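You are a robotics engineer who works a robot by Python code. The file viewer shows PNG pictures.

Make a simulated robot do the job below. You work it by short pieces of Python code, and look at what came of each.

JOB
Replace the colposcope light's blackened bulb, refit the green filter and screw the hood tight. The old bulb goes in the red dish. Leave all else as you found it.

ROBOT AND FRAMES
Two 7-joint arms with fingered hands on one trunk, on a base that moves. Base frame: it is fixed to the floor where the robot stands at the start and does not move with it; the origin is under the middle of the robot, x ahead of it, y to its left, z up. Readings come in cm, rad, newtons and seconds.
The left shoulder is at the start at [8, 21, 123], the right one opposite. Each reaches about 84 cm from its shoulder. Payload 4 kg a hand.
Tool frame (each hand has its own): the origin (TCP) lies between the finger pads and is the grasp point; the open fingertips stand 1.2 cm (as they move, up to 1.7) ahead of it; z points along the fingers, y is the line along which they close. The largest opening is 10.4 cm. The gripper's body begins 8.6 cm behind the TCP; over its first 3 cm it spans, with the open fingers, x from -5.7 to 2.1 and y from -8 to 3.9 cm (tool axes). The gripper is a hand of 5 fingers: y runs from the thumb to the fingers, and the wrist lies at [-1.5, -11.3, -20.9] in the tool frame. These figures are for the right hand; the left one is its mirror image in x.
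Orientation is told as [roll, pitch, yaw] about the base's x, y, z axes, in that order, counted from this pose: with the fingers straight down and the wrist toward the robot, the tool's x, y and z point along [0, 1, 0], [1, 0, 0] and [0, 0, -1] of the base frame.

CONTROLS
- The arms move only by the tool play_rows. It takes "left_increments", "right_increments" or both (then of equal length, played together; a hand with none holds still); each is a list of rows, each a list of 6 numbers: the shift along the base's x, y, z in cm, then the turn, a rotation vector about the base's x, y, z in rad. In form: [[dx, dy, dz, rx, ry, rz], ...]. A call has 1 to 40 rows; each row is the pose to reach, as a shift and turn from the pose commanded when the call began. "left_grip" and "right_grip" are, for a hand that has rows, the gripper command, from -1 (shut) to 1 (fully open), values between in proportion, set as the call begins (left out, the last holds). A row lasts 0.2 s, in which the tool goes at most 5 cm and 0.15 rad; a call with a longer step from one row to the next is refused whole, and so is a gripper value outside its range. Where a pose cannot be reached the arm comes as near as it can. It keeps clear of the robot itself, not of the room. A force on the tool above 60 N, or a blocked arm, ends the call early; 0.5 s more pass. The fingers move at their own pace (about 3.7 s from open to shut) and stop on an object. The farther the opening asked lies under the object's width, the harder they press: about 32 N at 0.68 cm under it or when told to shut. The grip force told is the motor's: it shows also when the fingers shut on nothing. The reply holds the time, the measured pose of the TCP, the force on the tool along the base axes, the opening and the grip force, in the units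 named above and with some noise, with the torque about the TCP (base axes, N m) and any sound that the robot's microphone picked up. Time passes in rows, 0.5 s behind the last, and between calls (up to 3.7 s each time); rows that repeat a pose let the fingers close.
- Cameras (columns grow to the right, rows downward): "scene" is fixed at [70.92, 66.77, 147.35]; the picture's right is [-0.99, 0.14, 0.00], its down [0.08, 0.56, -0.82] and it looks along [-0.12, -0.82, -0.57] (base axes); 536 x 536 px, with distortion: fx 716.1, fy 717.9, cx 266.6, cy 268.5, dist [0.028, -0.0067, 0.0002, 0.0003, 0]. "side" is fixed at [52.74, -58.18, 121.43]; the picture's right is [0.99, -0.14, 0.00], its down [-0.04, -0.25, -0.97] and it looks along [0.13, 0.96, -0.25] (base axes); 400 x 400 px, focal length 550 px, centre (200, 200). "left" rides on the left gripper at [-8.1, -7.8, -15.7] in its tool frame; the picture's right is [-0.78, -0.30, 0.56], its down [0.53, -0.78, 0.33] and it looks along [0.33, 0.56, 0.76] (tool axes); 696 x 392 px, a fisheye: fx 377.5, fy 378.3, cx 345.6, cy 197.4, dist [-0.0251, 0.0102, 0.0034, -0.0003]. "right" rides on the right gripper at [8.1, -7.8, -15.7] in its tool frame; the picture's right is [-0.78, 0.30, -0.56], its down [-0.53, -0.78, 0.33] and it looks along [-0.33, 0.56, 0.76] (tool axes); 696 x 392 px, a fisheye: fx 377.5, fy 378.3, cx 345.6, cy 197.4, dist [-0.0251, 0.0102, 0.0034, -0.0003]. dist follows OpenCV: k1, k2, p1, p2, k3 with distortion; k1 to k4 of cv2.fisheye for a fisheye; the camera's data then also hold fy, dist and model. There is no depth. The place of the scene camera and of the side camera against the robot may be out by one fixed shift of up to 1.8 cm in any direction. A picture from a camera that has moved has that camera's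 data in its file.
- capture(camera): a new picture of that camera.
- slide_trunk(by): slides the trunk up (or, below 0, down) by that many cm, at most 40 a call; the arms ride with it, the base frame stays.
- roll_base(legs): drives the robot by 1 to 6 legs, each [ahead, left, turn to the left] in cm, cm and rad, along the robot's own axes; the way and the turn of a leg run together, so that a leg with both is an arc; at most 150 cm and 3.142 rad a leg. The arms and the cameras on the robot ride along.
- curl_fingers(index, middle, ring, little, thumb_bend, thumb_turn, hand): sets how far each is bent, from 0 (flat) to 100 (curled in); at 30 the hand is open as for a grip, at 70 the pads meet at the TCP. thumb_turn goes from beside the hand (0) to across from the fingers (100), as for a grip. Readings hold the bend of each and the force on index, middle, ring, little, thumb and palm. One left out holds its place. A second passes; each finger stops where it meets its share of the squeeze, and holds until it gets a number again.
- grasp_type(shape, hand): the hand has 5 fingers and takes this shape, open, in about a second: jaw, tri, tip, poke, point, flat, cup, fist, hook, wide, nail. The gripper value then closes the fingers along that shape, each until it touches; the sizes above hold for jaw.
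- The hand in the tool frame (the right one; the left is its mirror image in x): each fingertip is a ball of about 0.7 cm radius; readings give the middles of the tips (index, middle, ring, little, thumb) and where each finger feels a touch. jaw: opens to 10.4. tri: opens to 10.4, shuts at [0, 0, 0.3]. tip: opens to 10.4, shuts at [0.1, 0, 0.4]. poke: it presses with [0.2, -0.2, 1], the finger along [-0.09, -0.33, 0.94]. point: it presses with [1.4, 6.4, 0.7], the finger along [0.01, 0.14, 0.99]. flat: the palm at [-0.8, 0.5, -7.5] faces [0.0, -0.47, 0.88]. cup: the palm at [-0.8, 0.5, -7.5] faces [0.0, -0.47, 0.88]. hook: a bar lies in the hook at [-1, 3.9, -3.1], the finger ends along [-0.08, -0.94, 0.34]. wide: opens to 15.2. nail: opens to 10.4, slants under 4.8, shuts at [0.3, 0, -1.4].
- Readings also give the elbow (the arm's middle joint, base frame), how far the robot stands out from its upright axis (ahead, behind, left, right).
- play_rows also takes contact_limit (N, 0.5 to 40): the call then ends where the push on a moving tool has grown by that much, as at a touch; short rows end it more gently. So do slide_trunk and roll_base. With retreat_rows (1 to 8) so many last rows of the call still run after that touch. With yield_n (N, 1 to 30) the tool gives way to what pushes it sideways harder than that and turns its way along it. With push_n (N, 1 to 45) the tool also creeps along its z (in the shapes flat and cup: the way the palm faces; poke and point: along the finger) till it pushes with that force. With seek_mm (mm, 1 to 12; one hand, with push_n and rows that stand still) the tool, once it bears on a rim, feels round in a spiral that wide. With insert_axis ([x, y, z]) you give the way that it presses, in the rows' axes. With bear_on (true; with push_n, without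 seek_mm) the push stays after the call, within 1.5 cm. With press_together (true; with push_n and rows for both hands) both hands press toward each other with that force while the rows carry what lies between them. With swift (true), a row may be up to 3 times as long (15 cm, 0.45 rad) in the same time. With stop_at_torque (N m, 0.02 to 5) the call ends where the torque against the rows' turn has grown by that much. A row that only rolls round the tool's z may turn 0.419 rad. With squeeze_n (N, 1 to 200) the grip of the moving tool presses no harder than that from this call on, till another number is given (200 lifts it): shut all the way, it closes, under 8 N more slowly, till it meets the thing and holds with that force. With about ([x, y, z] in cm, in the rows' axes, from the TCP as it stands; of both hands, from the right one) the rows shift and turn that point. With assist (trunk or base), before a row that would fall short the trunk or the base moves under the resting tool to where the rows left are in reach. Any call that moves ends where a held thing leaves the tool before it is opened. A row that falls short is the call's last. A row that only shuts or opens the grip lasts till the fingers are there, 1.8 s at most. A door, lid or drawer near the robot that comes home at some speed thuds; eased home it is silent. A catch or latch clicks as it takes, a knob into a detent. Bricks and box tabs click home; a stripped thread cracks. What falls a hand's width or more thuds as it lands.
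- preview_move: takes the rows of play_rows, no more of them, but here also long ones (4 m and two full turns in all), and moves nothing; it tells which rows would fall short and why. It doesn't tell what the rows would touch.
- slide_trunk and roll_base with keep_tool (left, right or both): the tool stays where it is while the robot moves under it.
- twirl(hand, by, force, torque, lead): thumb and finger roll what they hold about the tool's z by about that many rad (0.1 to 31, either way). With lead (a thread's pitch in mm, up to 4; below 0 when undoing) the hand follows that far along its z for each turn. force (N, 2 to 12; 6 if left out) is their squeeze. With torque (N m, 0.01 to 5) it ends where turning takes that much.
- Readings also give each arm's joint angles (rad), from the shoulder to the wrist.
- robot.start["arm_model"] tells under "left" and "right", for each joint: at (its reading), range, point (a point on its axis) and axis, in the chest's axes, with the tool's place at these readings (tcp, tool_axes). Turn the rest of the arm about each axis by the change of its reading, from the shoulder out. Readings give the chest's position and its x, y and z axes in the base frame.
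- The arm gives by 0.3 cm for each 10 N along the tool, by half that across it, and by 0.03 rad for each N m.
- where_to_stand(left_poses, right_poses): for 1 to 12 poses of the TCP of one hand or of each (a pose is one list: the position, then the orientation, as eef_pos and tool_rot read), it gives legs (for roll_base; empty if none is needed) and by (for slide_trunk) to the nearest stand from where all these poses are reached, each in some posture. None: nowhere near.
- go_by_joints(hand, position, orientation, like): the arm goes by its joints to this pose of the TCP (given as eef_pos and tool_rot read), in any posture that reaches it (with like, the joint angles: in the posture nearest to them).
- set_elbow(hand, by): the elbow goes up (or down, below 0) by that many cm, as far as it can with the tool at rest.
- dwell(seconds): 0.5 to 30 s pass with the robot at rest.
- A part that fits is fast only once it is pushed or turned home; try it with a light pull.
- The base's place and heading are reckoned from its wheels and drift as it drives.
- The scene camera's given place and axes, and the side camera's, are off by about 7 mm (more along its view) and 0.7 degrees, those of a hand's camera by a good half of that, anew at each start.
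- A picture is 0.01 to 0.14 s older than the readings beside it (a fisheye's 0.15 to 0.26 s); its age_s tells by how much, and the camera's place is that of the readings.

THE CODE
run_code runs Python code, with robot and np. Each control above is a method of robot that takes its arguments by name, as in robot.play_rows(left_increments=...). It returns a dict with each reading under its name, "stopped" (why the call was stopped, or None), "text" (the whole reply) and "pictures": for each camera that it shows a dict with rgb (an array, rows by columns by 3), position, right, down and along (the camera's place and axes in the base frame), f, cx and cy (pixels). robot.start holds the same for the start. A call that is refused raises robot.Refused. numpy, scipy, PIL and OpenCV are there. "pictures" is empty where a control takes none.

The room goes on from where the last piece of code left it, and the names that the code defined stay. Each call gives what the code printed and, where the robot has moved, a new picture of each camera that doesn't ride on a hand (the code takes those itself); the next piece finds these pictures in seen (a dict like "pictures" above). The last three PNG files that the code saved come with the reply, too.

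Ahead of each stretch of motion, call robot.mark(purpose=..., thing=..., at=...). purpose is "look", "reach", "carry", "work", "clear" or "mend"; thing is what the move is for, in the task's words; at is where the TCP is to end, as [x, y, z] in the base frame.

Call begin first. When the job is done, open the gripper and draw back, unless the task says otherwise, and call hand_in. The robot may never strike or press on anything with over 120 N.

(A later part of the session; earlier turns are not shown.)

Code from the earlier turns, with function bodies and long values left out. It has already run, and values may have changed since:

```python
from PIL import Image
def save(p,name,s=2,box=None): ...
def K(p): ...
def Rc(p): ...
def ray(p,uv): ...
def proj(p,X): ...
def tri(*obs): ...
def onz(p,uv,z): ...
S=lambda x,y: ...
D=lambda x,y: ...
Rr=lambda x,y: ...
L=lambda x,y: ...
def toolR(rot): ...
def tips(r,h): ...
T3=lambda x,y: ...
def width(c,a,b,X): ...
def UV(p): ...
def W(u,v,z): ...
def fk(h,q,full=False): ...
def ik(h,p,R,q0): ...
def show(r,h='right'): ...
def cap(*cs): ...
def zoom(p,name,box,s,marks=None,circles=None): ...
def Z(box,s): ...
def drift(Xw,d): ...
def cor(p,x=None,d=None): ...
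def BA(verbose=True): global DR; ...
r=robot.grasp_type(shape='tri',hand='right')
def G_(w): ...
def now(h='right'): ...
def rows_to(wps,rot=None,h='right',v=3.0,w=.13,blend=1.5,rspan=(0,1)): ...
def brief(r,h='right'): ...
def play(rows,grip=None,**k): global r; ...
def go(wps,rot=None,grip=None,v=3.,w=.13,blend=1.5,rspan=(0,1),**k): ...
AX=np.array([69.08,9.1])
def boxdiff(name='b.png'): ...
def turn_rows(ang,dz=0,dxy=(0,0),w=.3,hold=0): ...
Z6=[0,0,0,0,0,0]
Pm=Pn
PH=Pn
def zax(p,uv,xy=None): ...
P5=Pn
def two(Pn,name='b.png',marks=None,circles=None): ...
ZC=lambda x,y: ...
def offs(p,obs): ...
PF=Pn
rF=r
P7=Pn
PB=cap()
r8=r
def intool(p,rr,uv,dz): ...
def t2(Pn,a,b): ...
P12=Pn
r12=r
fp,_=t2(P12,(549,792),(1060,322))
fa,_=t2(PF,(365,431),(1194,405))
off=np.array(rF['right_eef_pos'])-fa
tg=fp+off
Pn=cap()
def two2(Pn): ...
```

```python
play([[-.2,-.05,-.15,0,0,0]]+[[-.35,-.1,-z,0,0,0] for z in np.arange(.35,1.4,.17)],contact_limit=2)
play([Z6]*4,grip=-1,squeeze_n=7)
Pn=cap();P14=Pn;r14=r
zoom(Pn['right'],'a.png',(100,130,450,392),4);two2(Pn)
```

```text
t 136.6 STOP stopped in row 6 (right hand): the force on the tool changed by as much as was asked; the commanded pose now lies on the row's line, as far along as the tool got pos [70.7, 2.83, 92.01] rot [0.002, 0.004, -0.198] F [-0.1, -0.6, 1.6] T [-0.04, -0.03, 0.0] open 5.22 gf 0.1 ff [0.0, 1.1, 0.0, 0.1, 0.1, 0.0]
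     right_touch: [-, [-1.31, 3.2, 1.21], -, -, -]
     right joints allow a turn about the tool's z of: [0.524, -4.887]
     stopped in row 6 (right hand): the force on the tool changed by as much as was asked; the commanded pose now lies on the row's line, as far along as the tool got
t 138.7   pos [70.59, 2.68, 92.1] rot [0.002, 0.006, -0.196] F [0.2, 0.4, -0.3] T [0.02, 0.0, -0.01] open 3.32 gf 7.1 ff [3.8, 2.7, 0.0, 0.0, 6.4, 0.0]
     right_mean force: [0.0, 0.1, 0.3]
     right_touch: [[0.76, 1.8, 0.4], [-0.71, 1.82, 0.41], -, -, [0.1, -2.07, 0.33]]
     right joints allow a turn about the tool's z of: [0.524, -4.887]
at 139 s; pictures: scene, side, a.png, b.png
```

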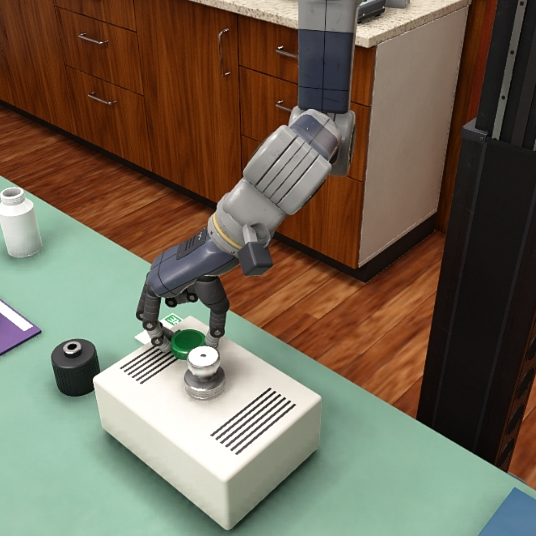

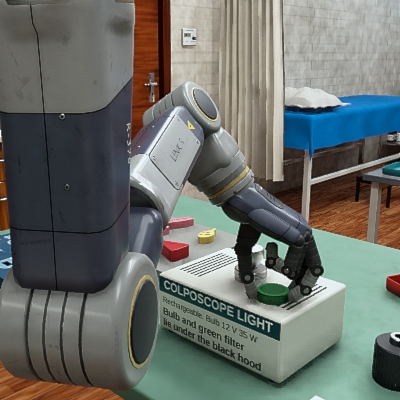

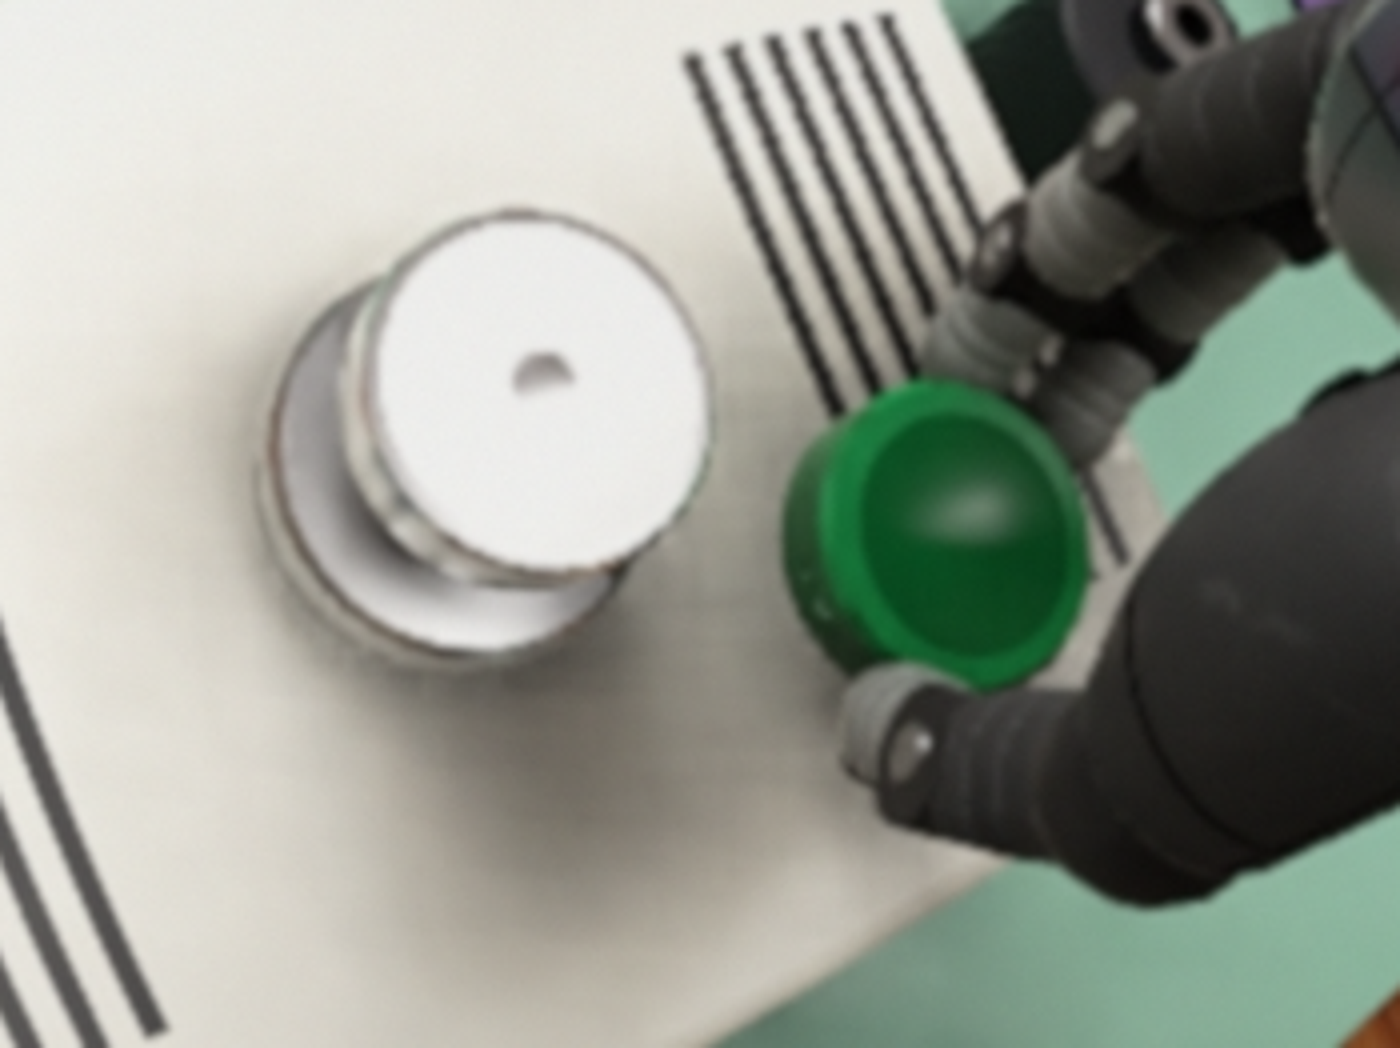

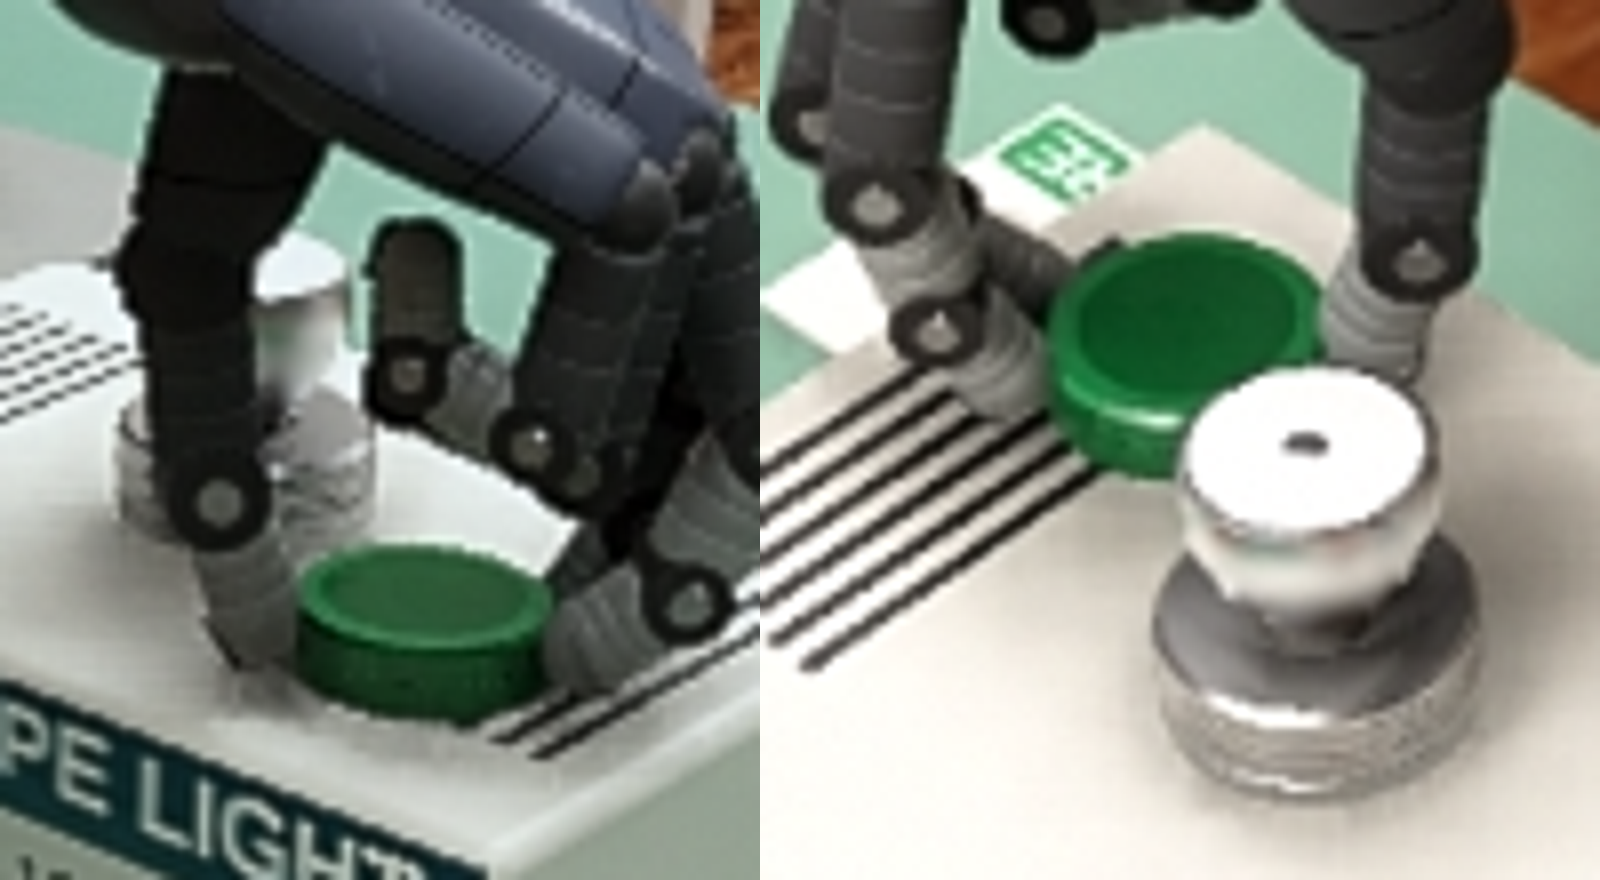

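```python
robot.mark(purpose='carry',thing='green filter',at=[69.25,9.15,95.85])
go([[70.6,2.7,98.7],[69.25,9.15,98.7],[69.25,9.15,97.1]],[0,0,-.2],v=2.,blend=.8)
Pn=cap();P15=Pn;r15=r
zoom(Pn['right'],'a.png',(100,130,450,392),4);two(Pn,circles=[([69.08,9.13,96.82],2.05)])
```

```text
t 141.1   pos [69.22, 9.23, 97.04] rot [-0.001, -0.005, -0.203] F [-0.2, -0.6, 0.2] T [-0.03, 0.0, -0.01] open 3.33 gf 6.8 ff [3.6, 2.9, 0.0, 0.0, 6.6, 0.1]
     right_touch: [[0.92, 1.86, 0.42], [-0.69, 1.74, 0.4], -, -, [0.09, -2.12, 0.38]]
     right joints allow a turn about the tool's z of: [0.175, -4.887]
at 141 s; pictures: scene, side, a.png, b.png
```

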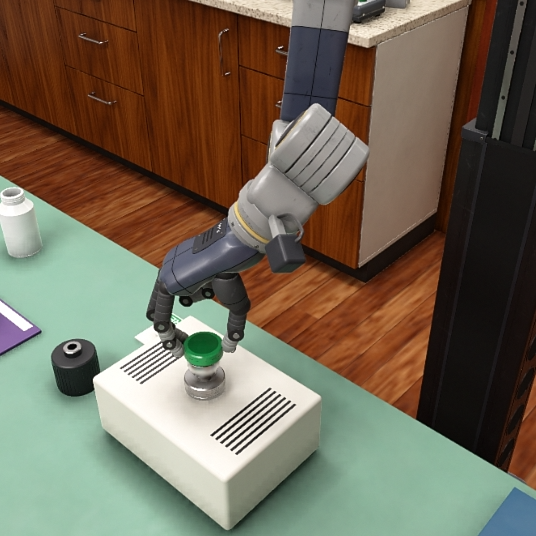

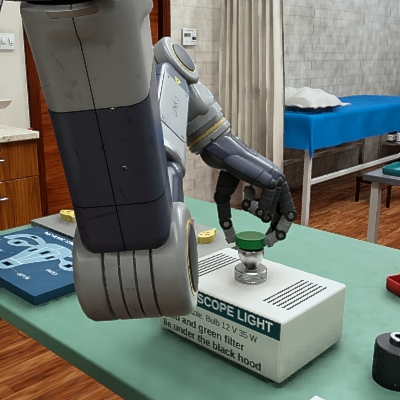

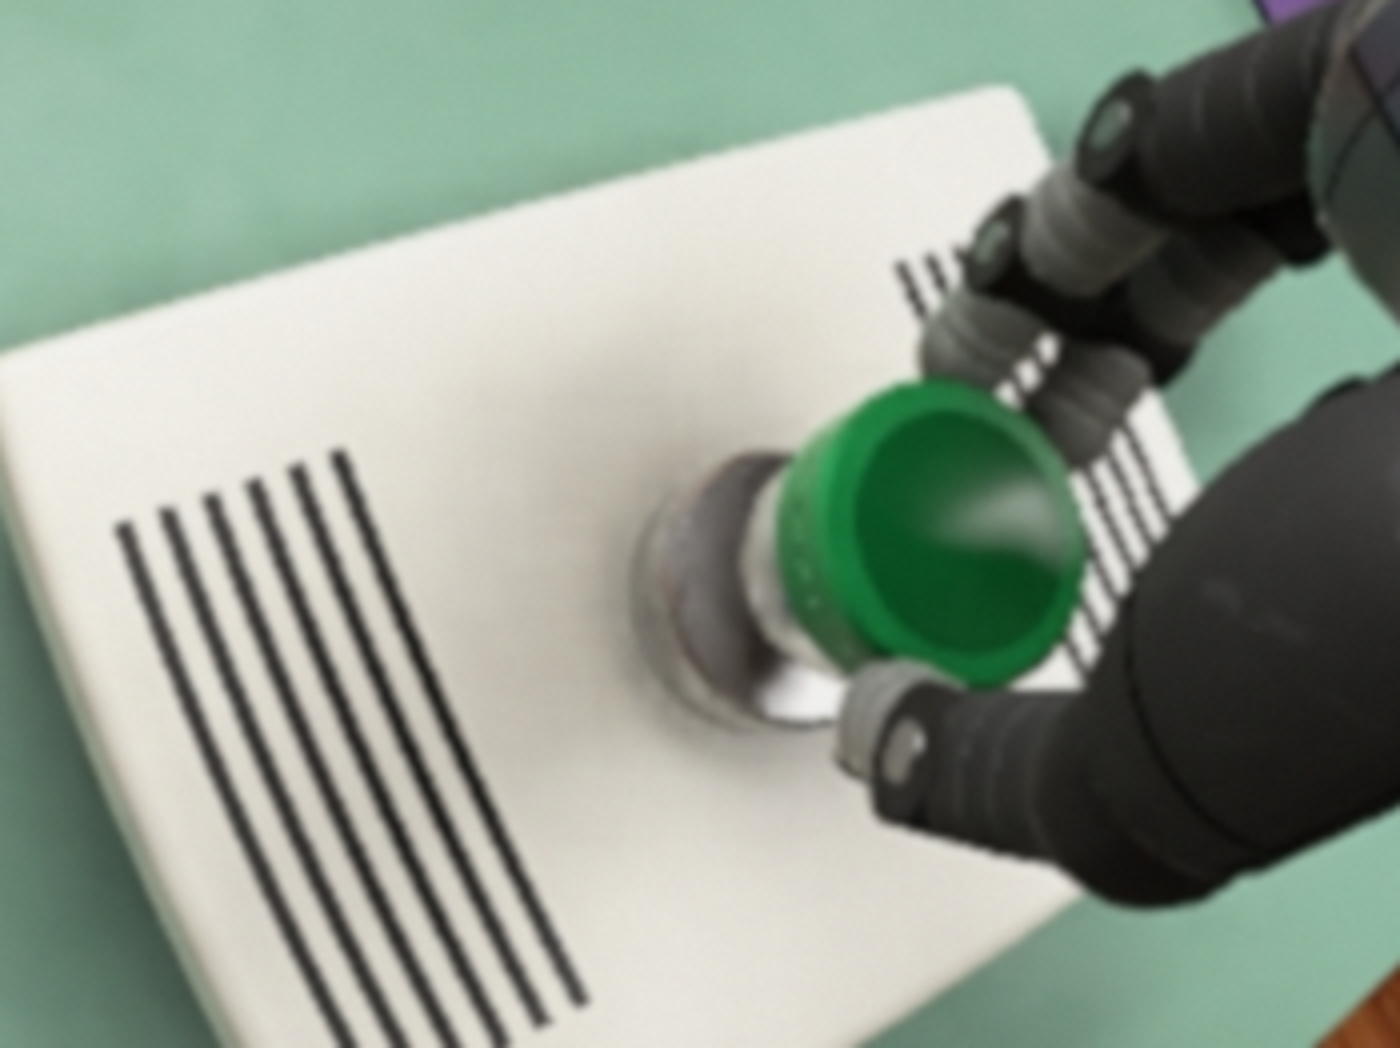

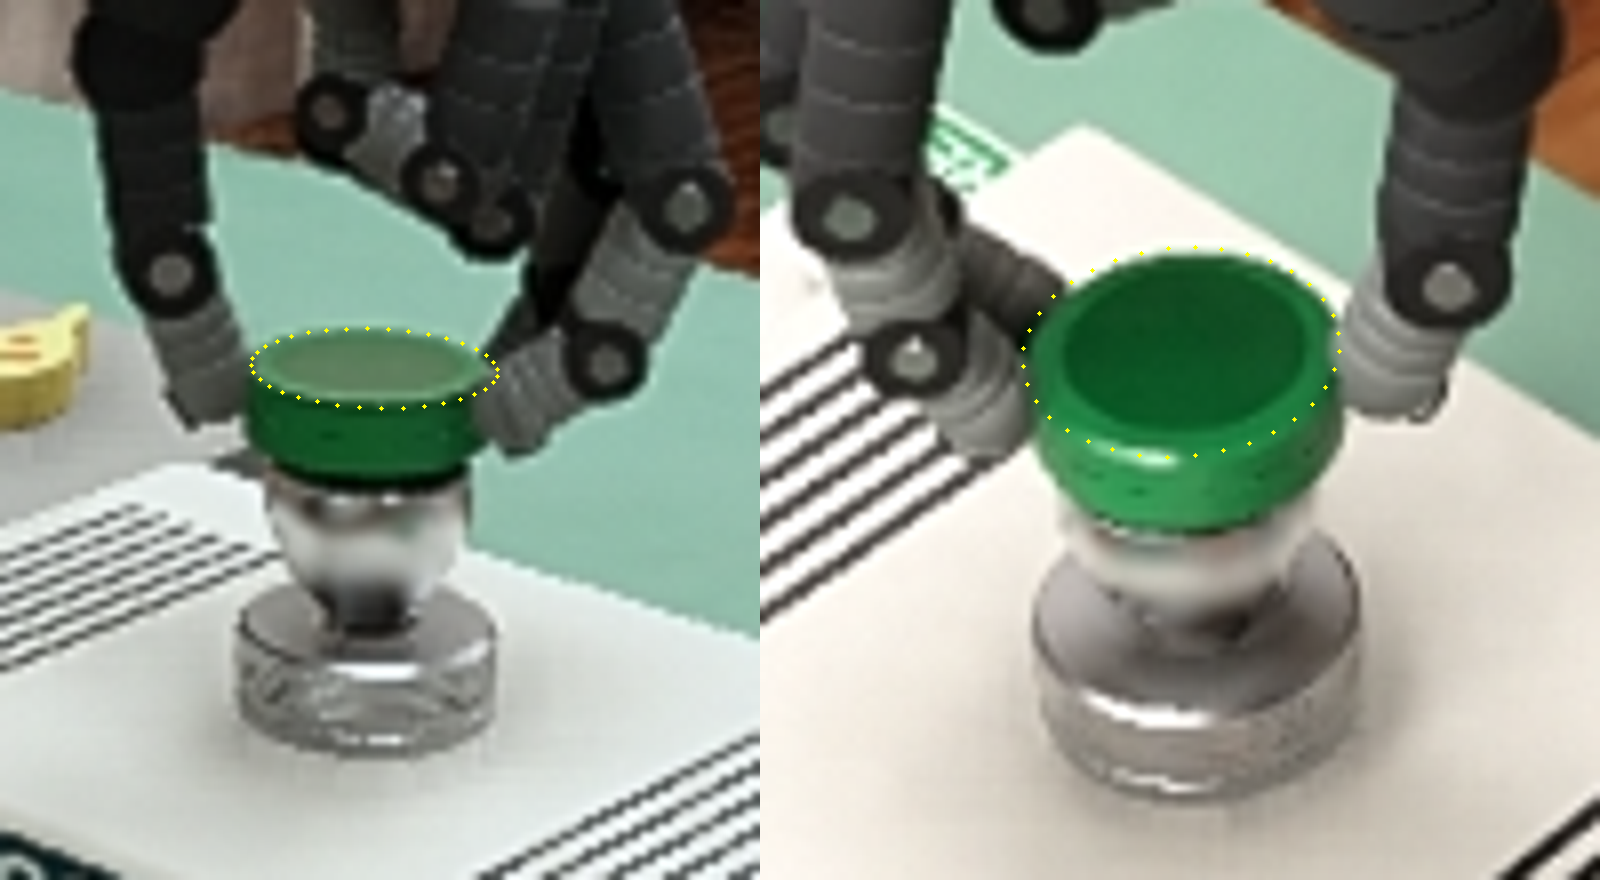

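```python
print(t2(P15,(370,364),(1184,347)),t2(P5,(373,432),(1185,412)))
play([[.03,-.03,-z,0,0,0] for z in np.arange(.2,1.9,.2)],contact_limit=2.5)
Pn=cap();P16=Pn;r16=r
zoom(Pn['right'],'a.png',(100,130,450,392),4);two(Pn,circles=[(np.r_[AX,95.55],2.05)])
```

```text
(array([69.03,  9.15, 96.88]), [0.02, 0.02]) (array([69.08,  9.07, 95.7 ]), [0.01, 0.01])
t 143.2 STOP stopped in row 8 (right hand): the force on the tool changed by as much as was asked; the commanded pose now lies on the row's line, as far along as the tool got pos [69.17, 9.12, 95.82] rot [-0.001, -0.005, -0.203] F [0.2, 0.4, -0.8] T [-0.01, -0.02, -0.03] open 3.36 gf 6.3 ff [3.7, 2.9, 0.0, 0.0, 6.9, 0.0]
     right_touch: [[0.82, 1.9, 0.39], [-0.68, 1.69, 0.35], -, -, [0.11, -2.13, 0.28]]
     right joints allow a turn about the tool's z of: [2.269, -4.887]
     stopped in row 8 (right hand): the force on the tool changed by as much as was asked; the commanded pose now lies on the row's line, as far along as the tool got
at 143 s; pictures: scene, side, a.png, b.png
```

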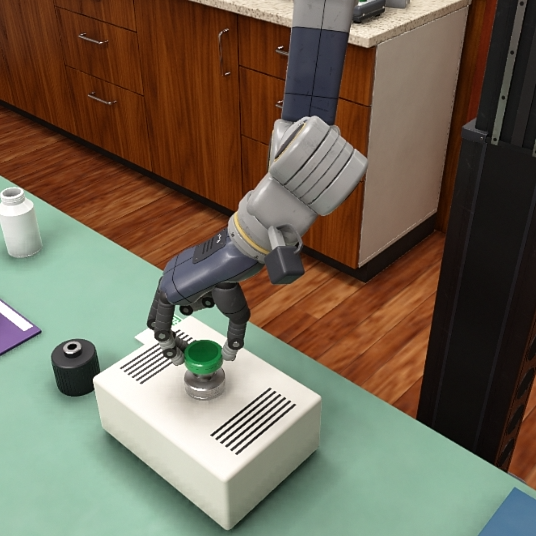

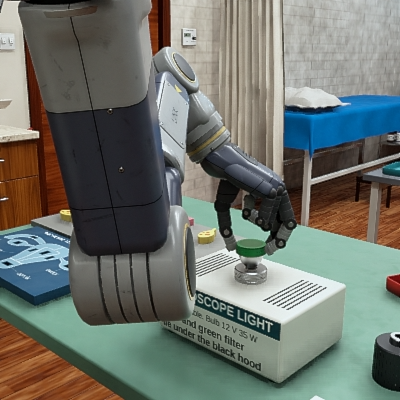

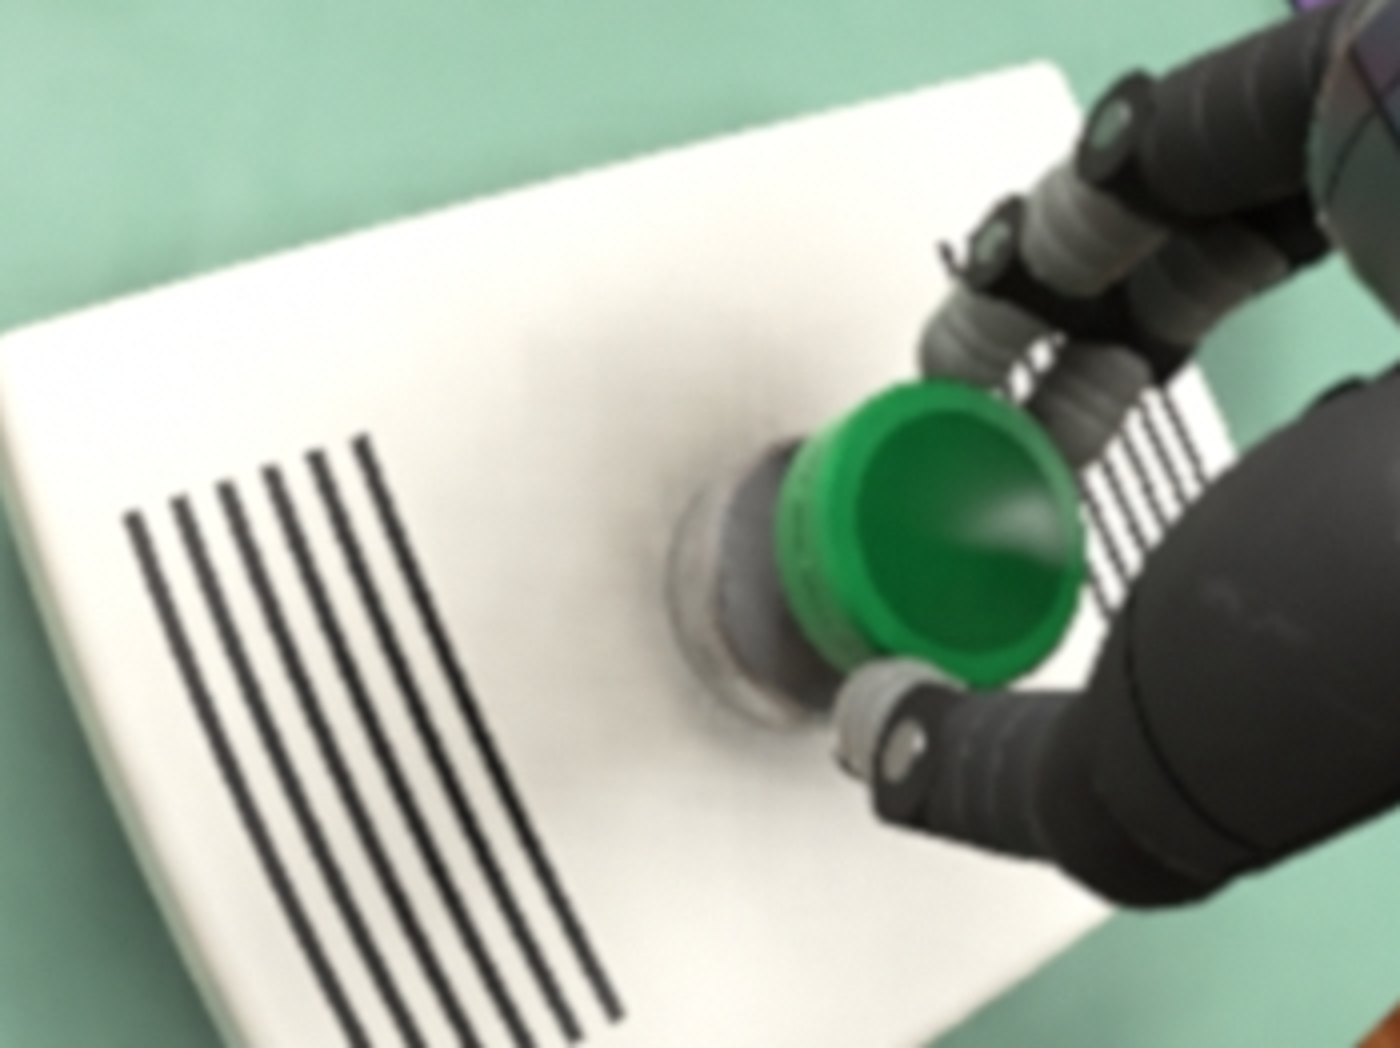

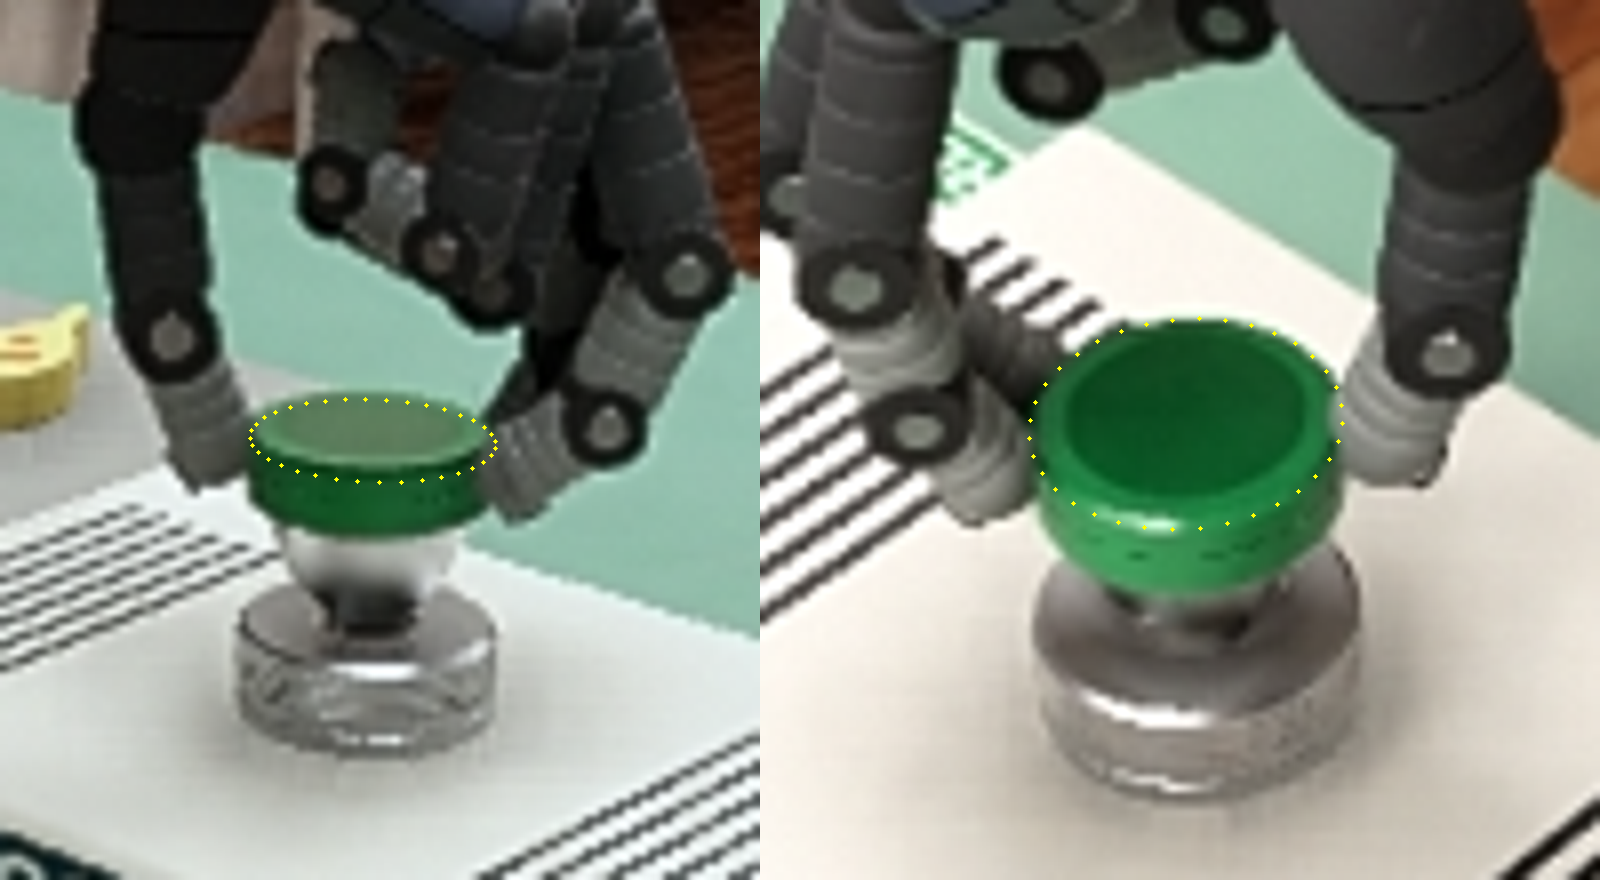

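```python
robot.mark(purpose='clear',thing='green filter',at=[69.2,9.1,99.5])
play([Z6]*2,grip=G_(7.4))
robot.mark(purpose='reach',thing='hood',at=[84.94,-3.44,85.7])
go([[69.2,9.1,100],[84.94,-3.44,100],[84.94,-3.44,85.7]],[0,0,.947],v=3.2,blend=1.5,rspan=(.1,.75))
Pn=cap();P17=Pn;r17=r
Image.fromarray(np.hstack([zoom(p['right'],None,(240,140,430,380),4) for p in (PH,Pn)])).save('a.png')
Image.fromarray(np.hstack([zoom(p['scene'],None,(170,330,240,410),10,None,[(np.r_[AX,95.55],2.05)]) for p in (PH,Pn)])).save('b.png')
```

```text
t 144.9   pos [69.17, 9.11, 95.79] rot [-0.001, -0.005, -0.203] F [0.6, 0.4, 0.2] T [-0.02, 0.02, -0.03] open 7.46 gf 0.1 ff [0.1, 0.0, 0.0, 0.0, 0.0, 0.0]
     right_mean force: [0.06, 0.0, 0.44]
     right joints allow a turn about the tool's z of: [2.269, -4.887]
t 148.6   pos [85.17, -3.49, 85.65] rot [-0.001, 0.004, 0.947] F [0.5, -0.4, 0.1] T [0.01, 0.0, -0.01] open 7.46 gf 0.1 ff [0.0, 0.0, 0.1, 0.0, 0.1, 0.0]
     right joints allow a turn about the tool's z of: [3.491, -2.618]
at 149 s; pictures: scene, side, a.png, b.png
```

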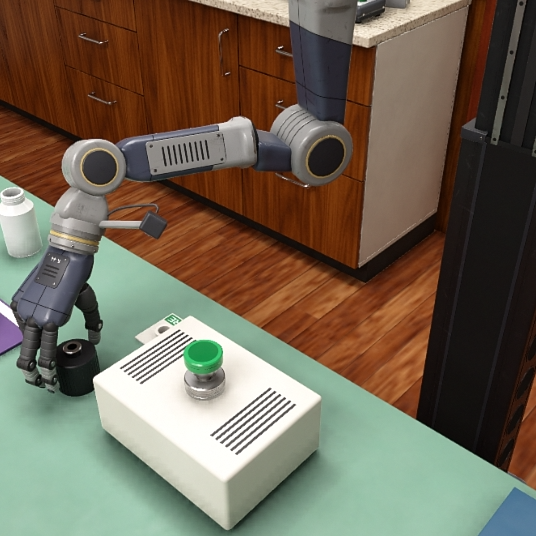

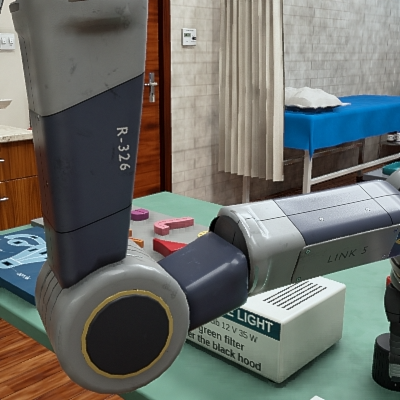

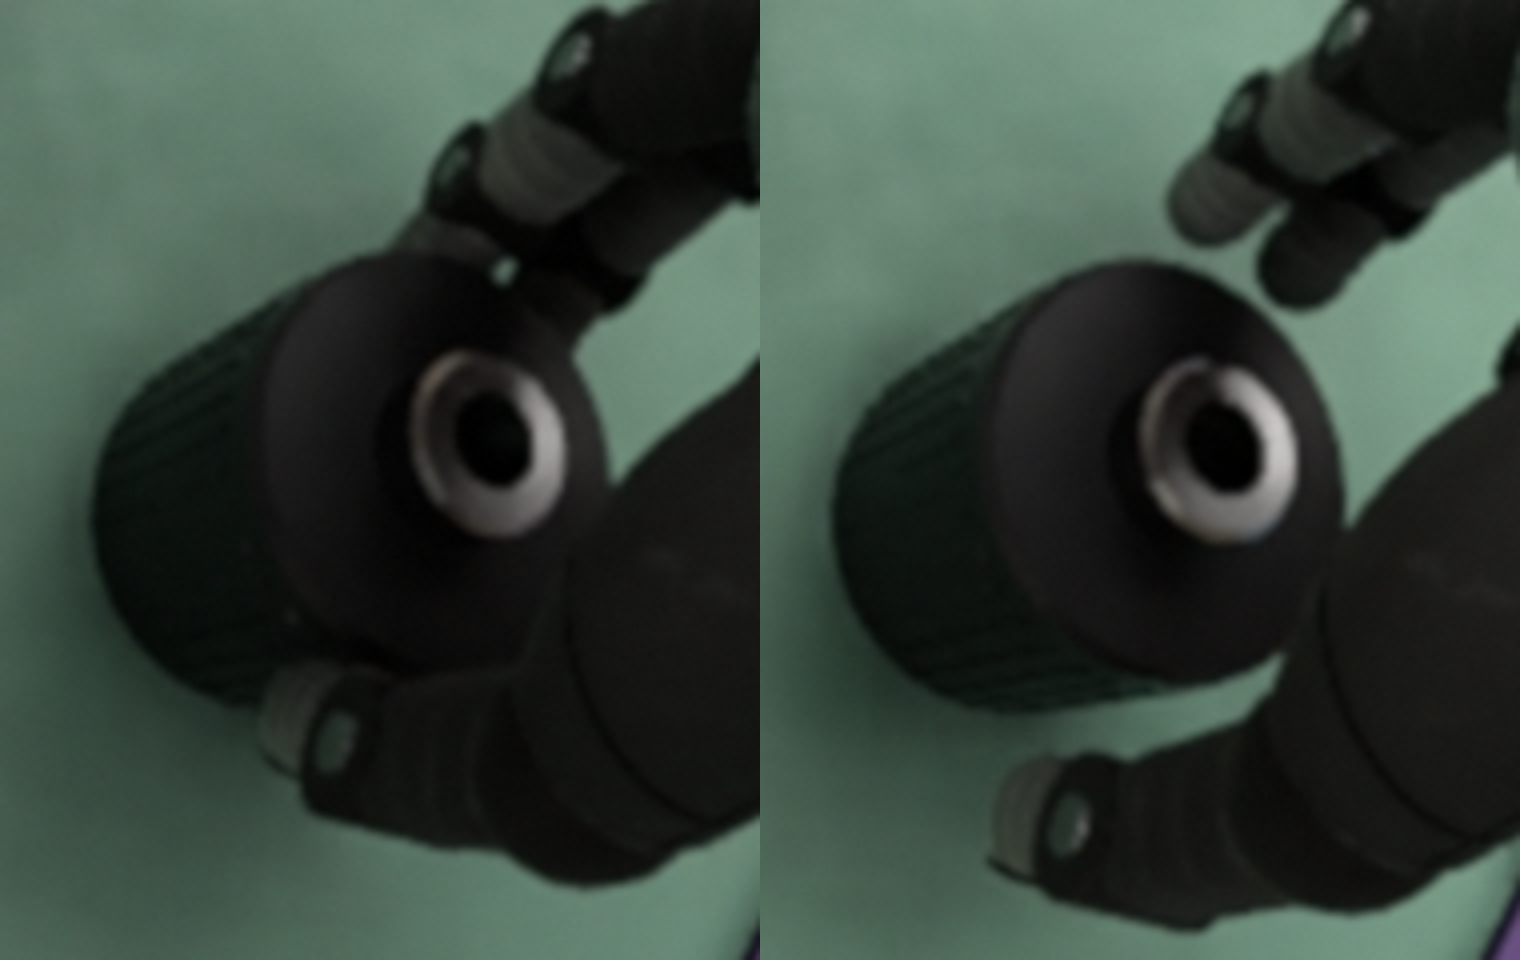

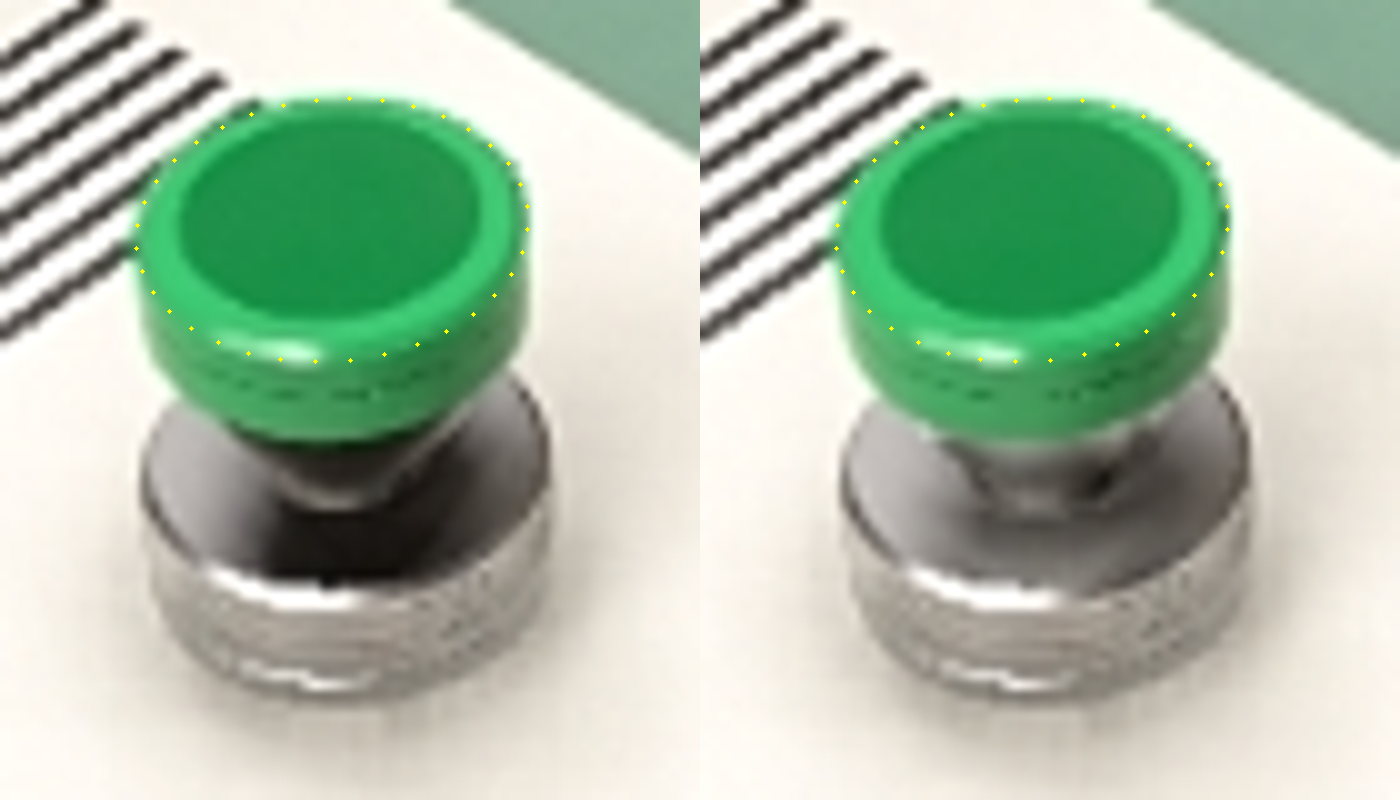

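```python
play([[-.3,.12,0,0,0,0]]*6,grip=-1,squeeze_n=15)
if r['right_grasp_force']<12: play([Z6],grip=-1)
robot.mark(purpose='carry',thing='hood',at=[69.62,9.15,95.6])
p=np.array(r['right_eef_pos'])
go([[p[0],p[1],102.3],[69.64,9.16,102.3],[69.64,9.16,100.4]],[0,0,1.087],v=3.,blend=1.3,rspan=(.3,.9))
Pn=cap();P18=Pn;r18=r
zoom(Pn['right'],'a.png',(100,130,450,392),4);two(Pn,circles=[(np.r_[AX,96.6],2.72)])
```

```text
t 150.3   pos [84.75, -3.34, 85.75] rot [-0.001, 0.004, 0.947] F [0.0, -0.7, -0.6] T [0.01, -0.01, 0.01] open 4.85 gf 14.7 ff [1.3, 1.3, 0.0, 0.1, 3.0, 0.0]
     right_mean force: [0.16, 0.03, 0.16]
     right_touch: [[0.71, 2.5, 0.27], [-0.82, 2.37, 0.4], -, -, [0.05, -2.88, 0.28]]
     right joints allow a turn about the tool's z of: [3.491, -2.618]
t 153.9   pos [69.48, 9.1, 100.46] rot [-0.003, 0.002, 1.084] F [0.3, -0.6, -0.9] T [0.01, 0.0, 0.04] open 4.55 gf 14.7 ff [6.7, 7.3, 0.0, 0.0, 13.7, 0.0]
     right_touch: [[0.82, 2.51, 0.47], [-0.74, 2.32, 0.33], -, -, [0.07, -2.67, 0.29]]
     right joints allow a turn about the tool's z of: [3.665, -3.665]
at 154 s; pictures: scene, side, a.png, b.png
```

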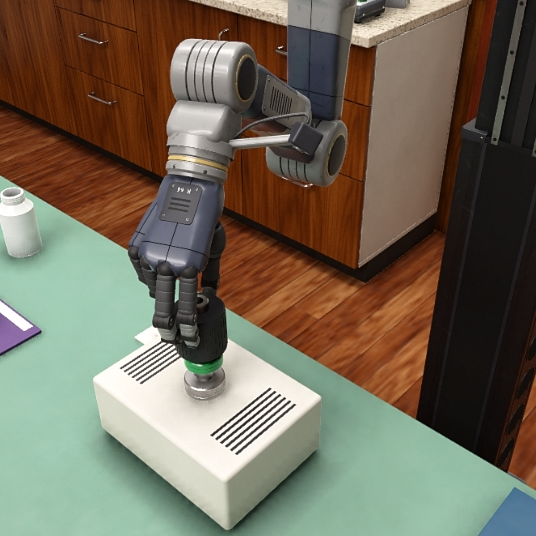

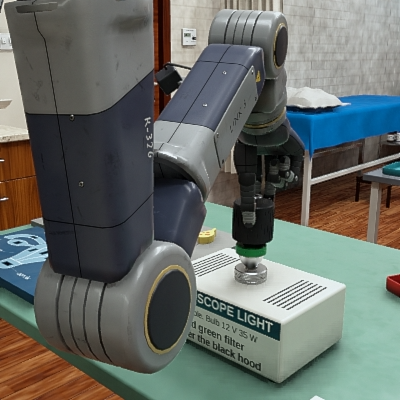

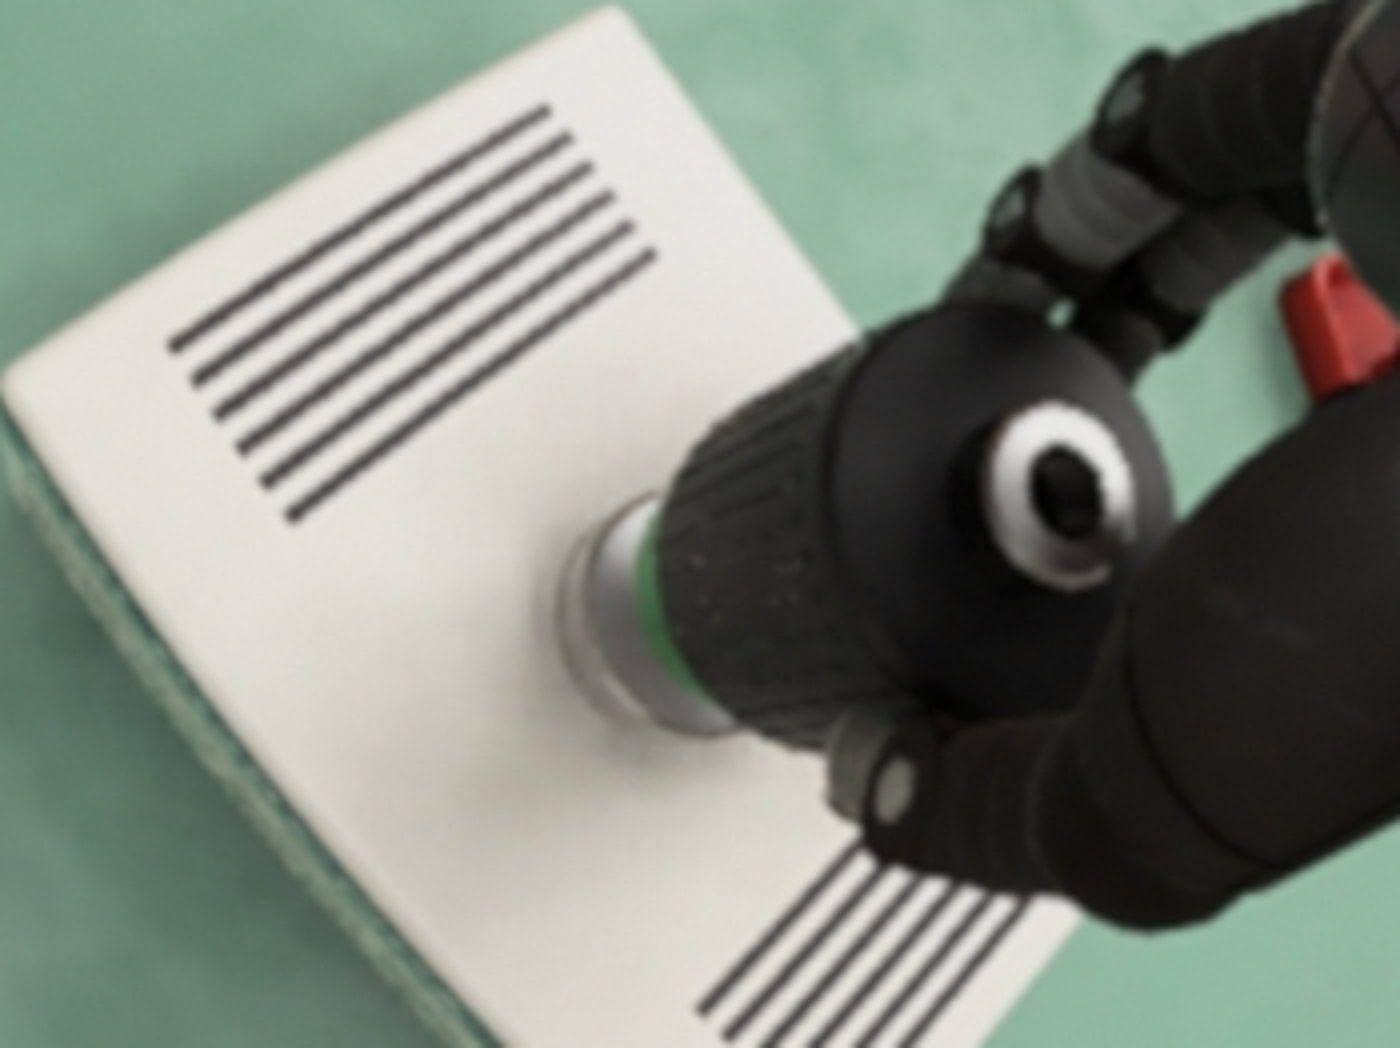

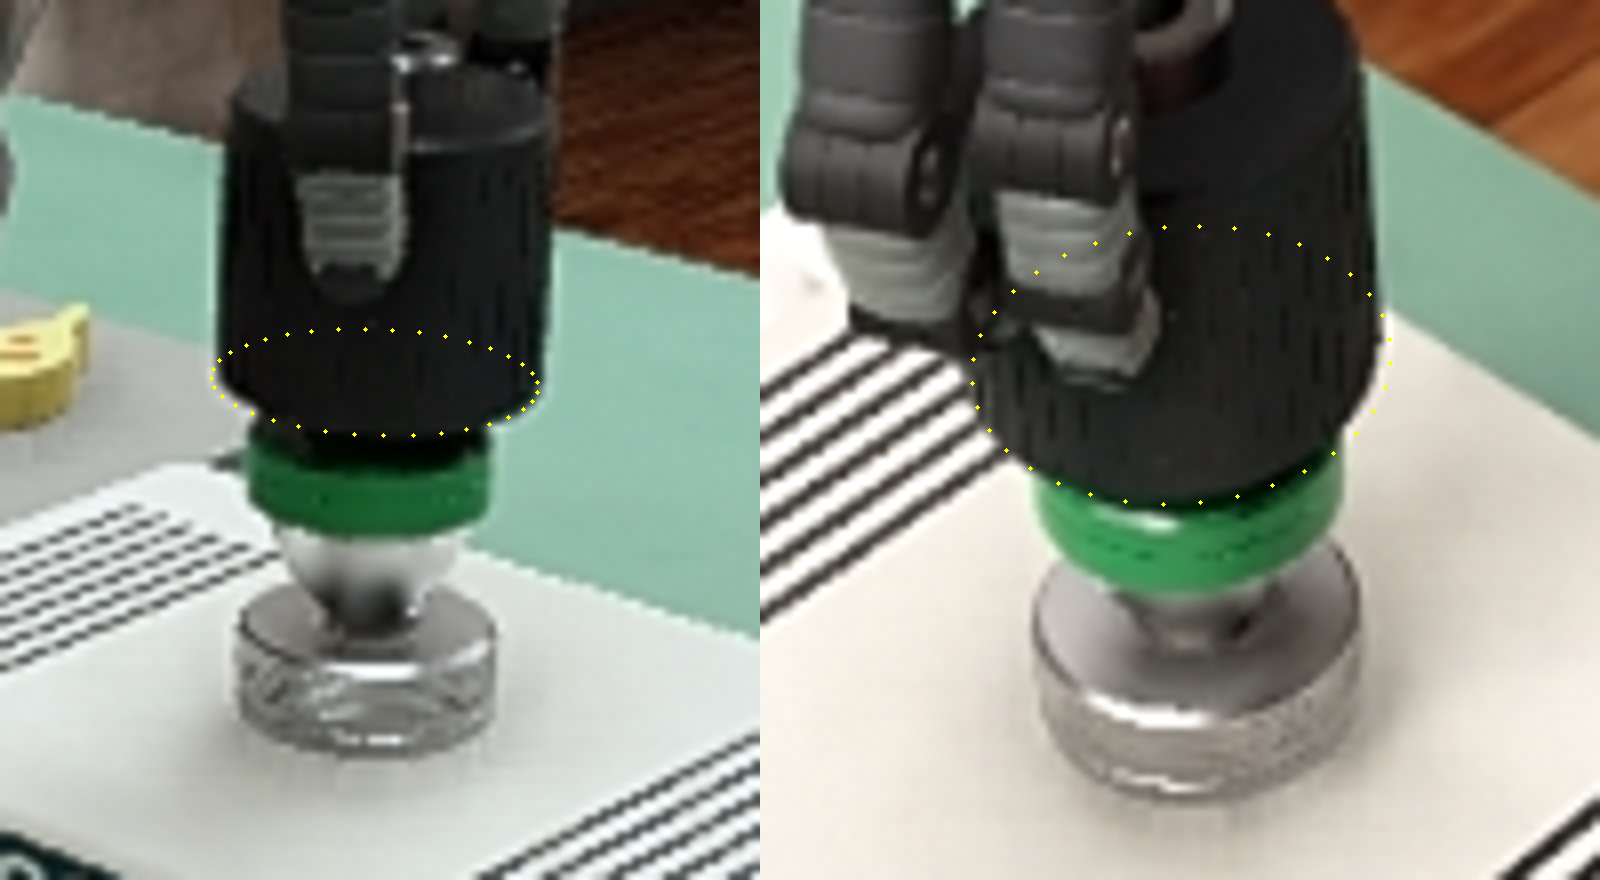

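```python
play([[-.08,0,-z,0,0,0] for z in [.3,.7,1.1,1.6,2.1,2.6,3.1,3.5,3.9,4.2,4.45,4.65,4.85,5.05,5.25,5.45]],contact_limit=4)
Pn=cap();P19=Pn;r19=r
zoom(Pn['right'],'a.png',(100,130,450,392),4);two(Pn,circles=[(np.r_[AX,91.7],2.72)])
two(Pm,'c.png',circles=[(np.r_[AX,91.7],2.72)])
```

```text
t 157.3 STOP stopped in row 14 (right hand): the force on the tool changed by as much as was asked; the commanded pose now lies on the row's line, as far along as the tool got pos [69.57, 9.22, 95.64] rot [-0.003, 0.0, 1.084] F [0.3, 2.5, -1.1] T [0.01, 0.0, -0.02] open 4.53 gf 15.2 ff [7.5, 8.2, 0.1, 0.0, 13.6, 0.0]
     right_touch: [[0.86, 2.52, 0.37], [-0.8, 2.35, 0.41], -, -, [0.13, -2.73, 0.29]]
     right joints allow a turn about the tool's z of: [1.571, -3.491]
     stopped in row 14 (right hand): the force on the tool changed by as much as was asked; the commanded pose now lies on the row's line, as far along as the tool got
at 157 s; pictures: scene, side, a.png, b.png, c.png
```

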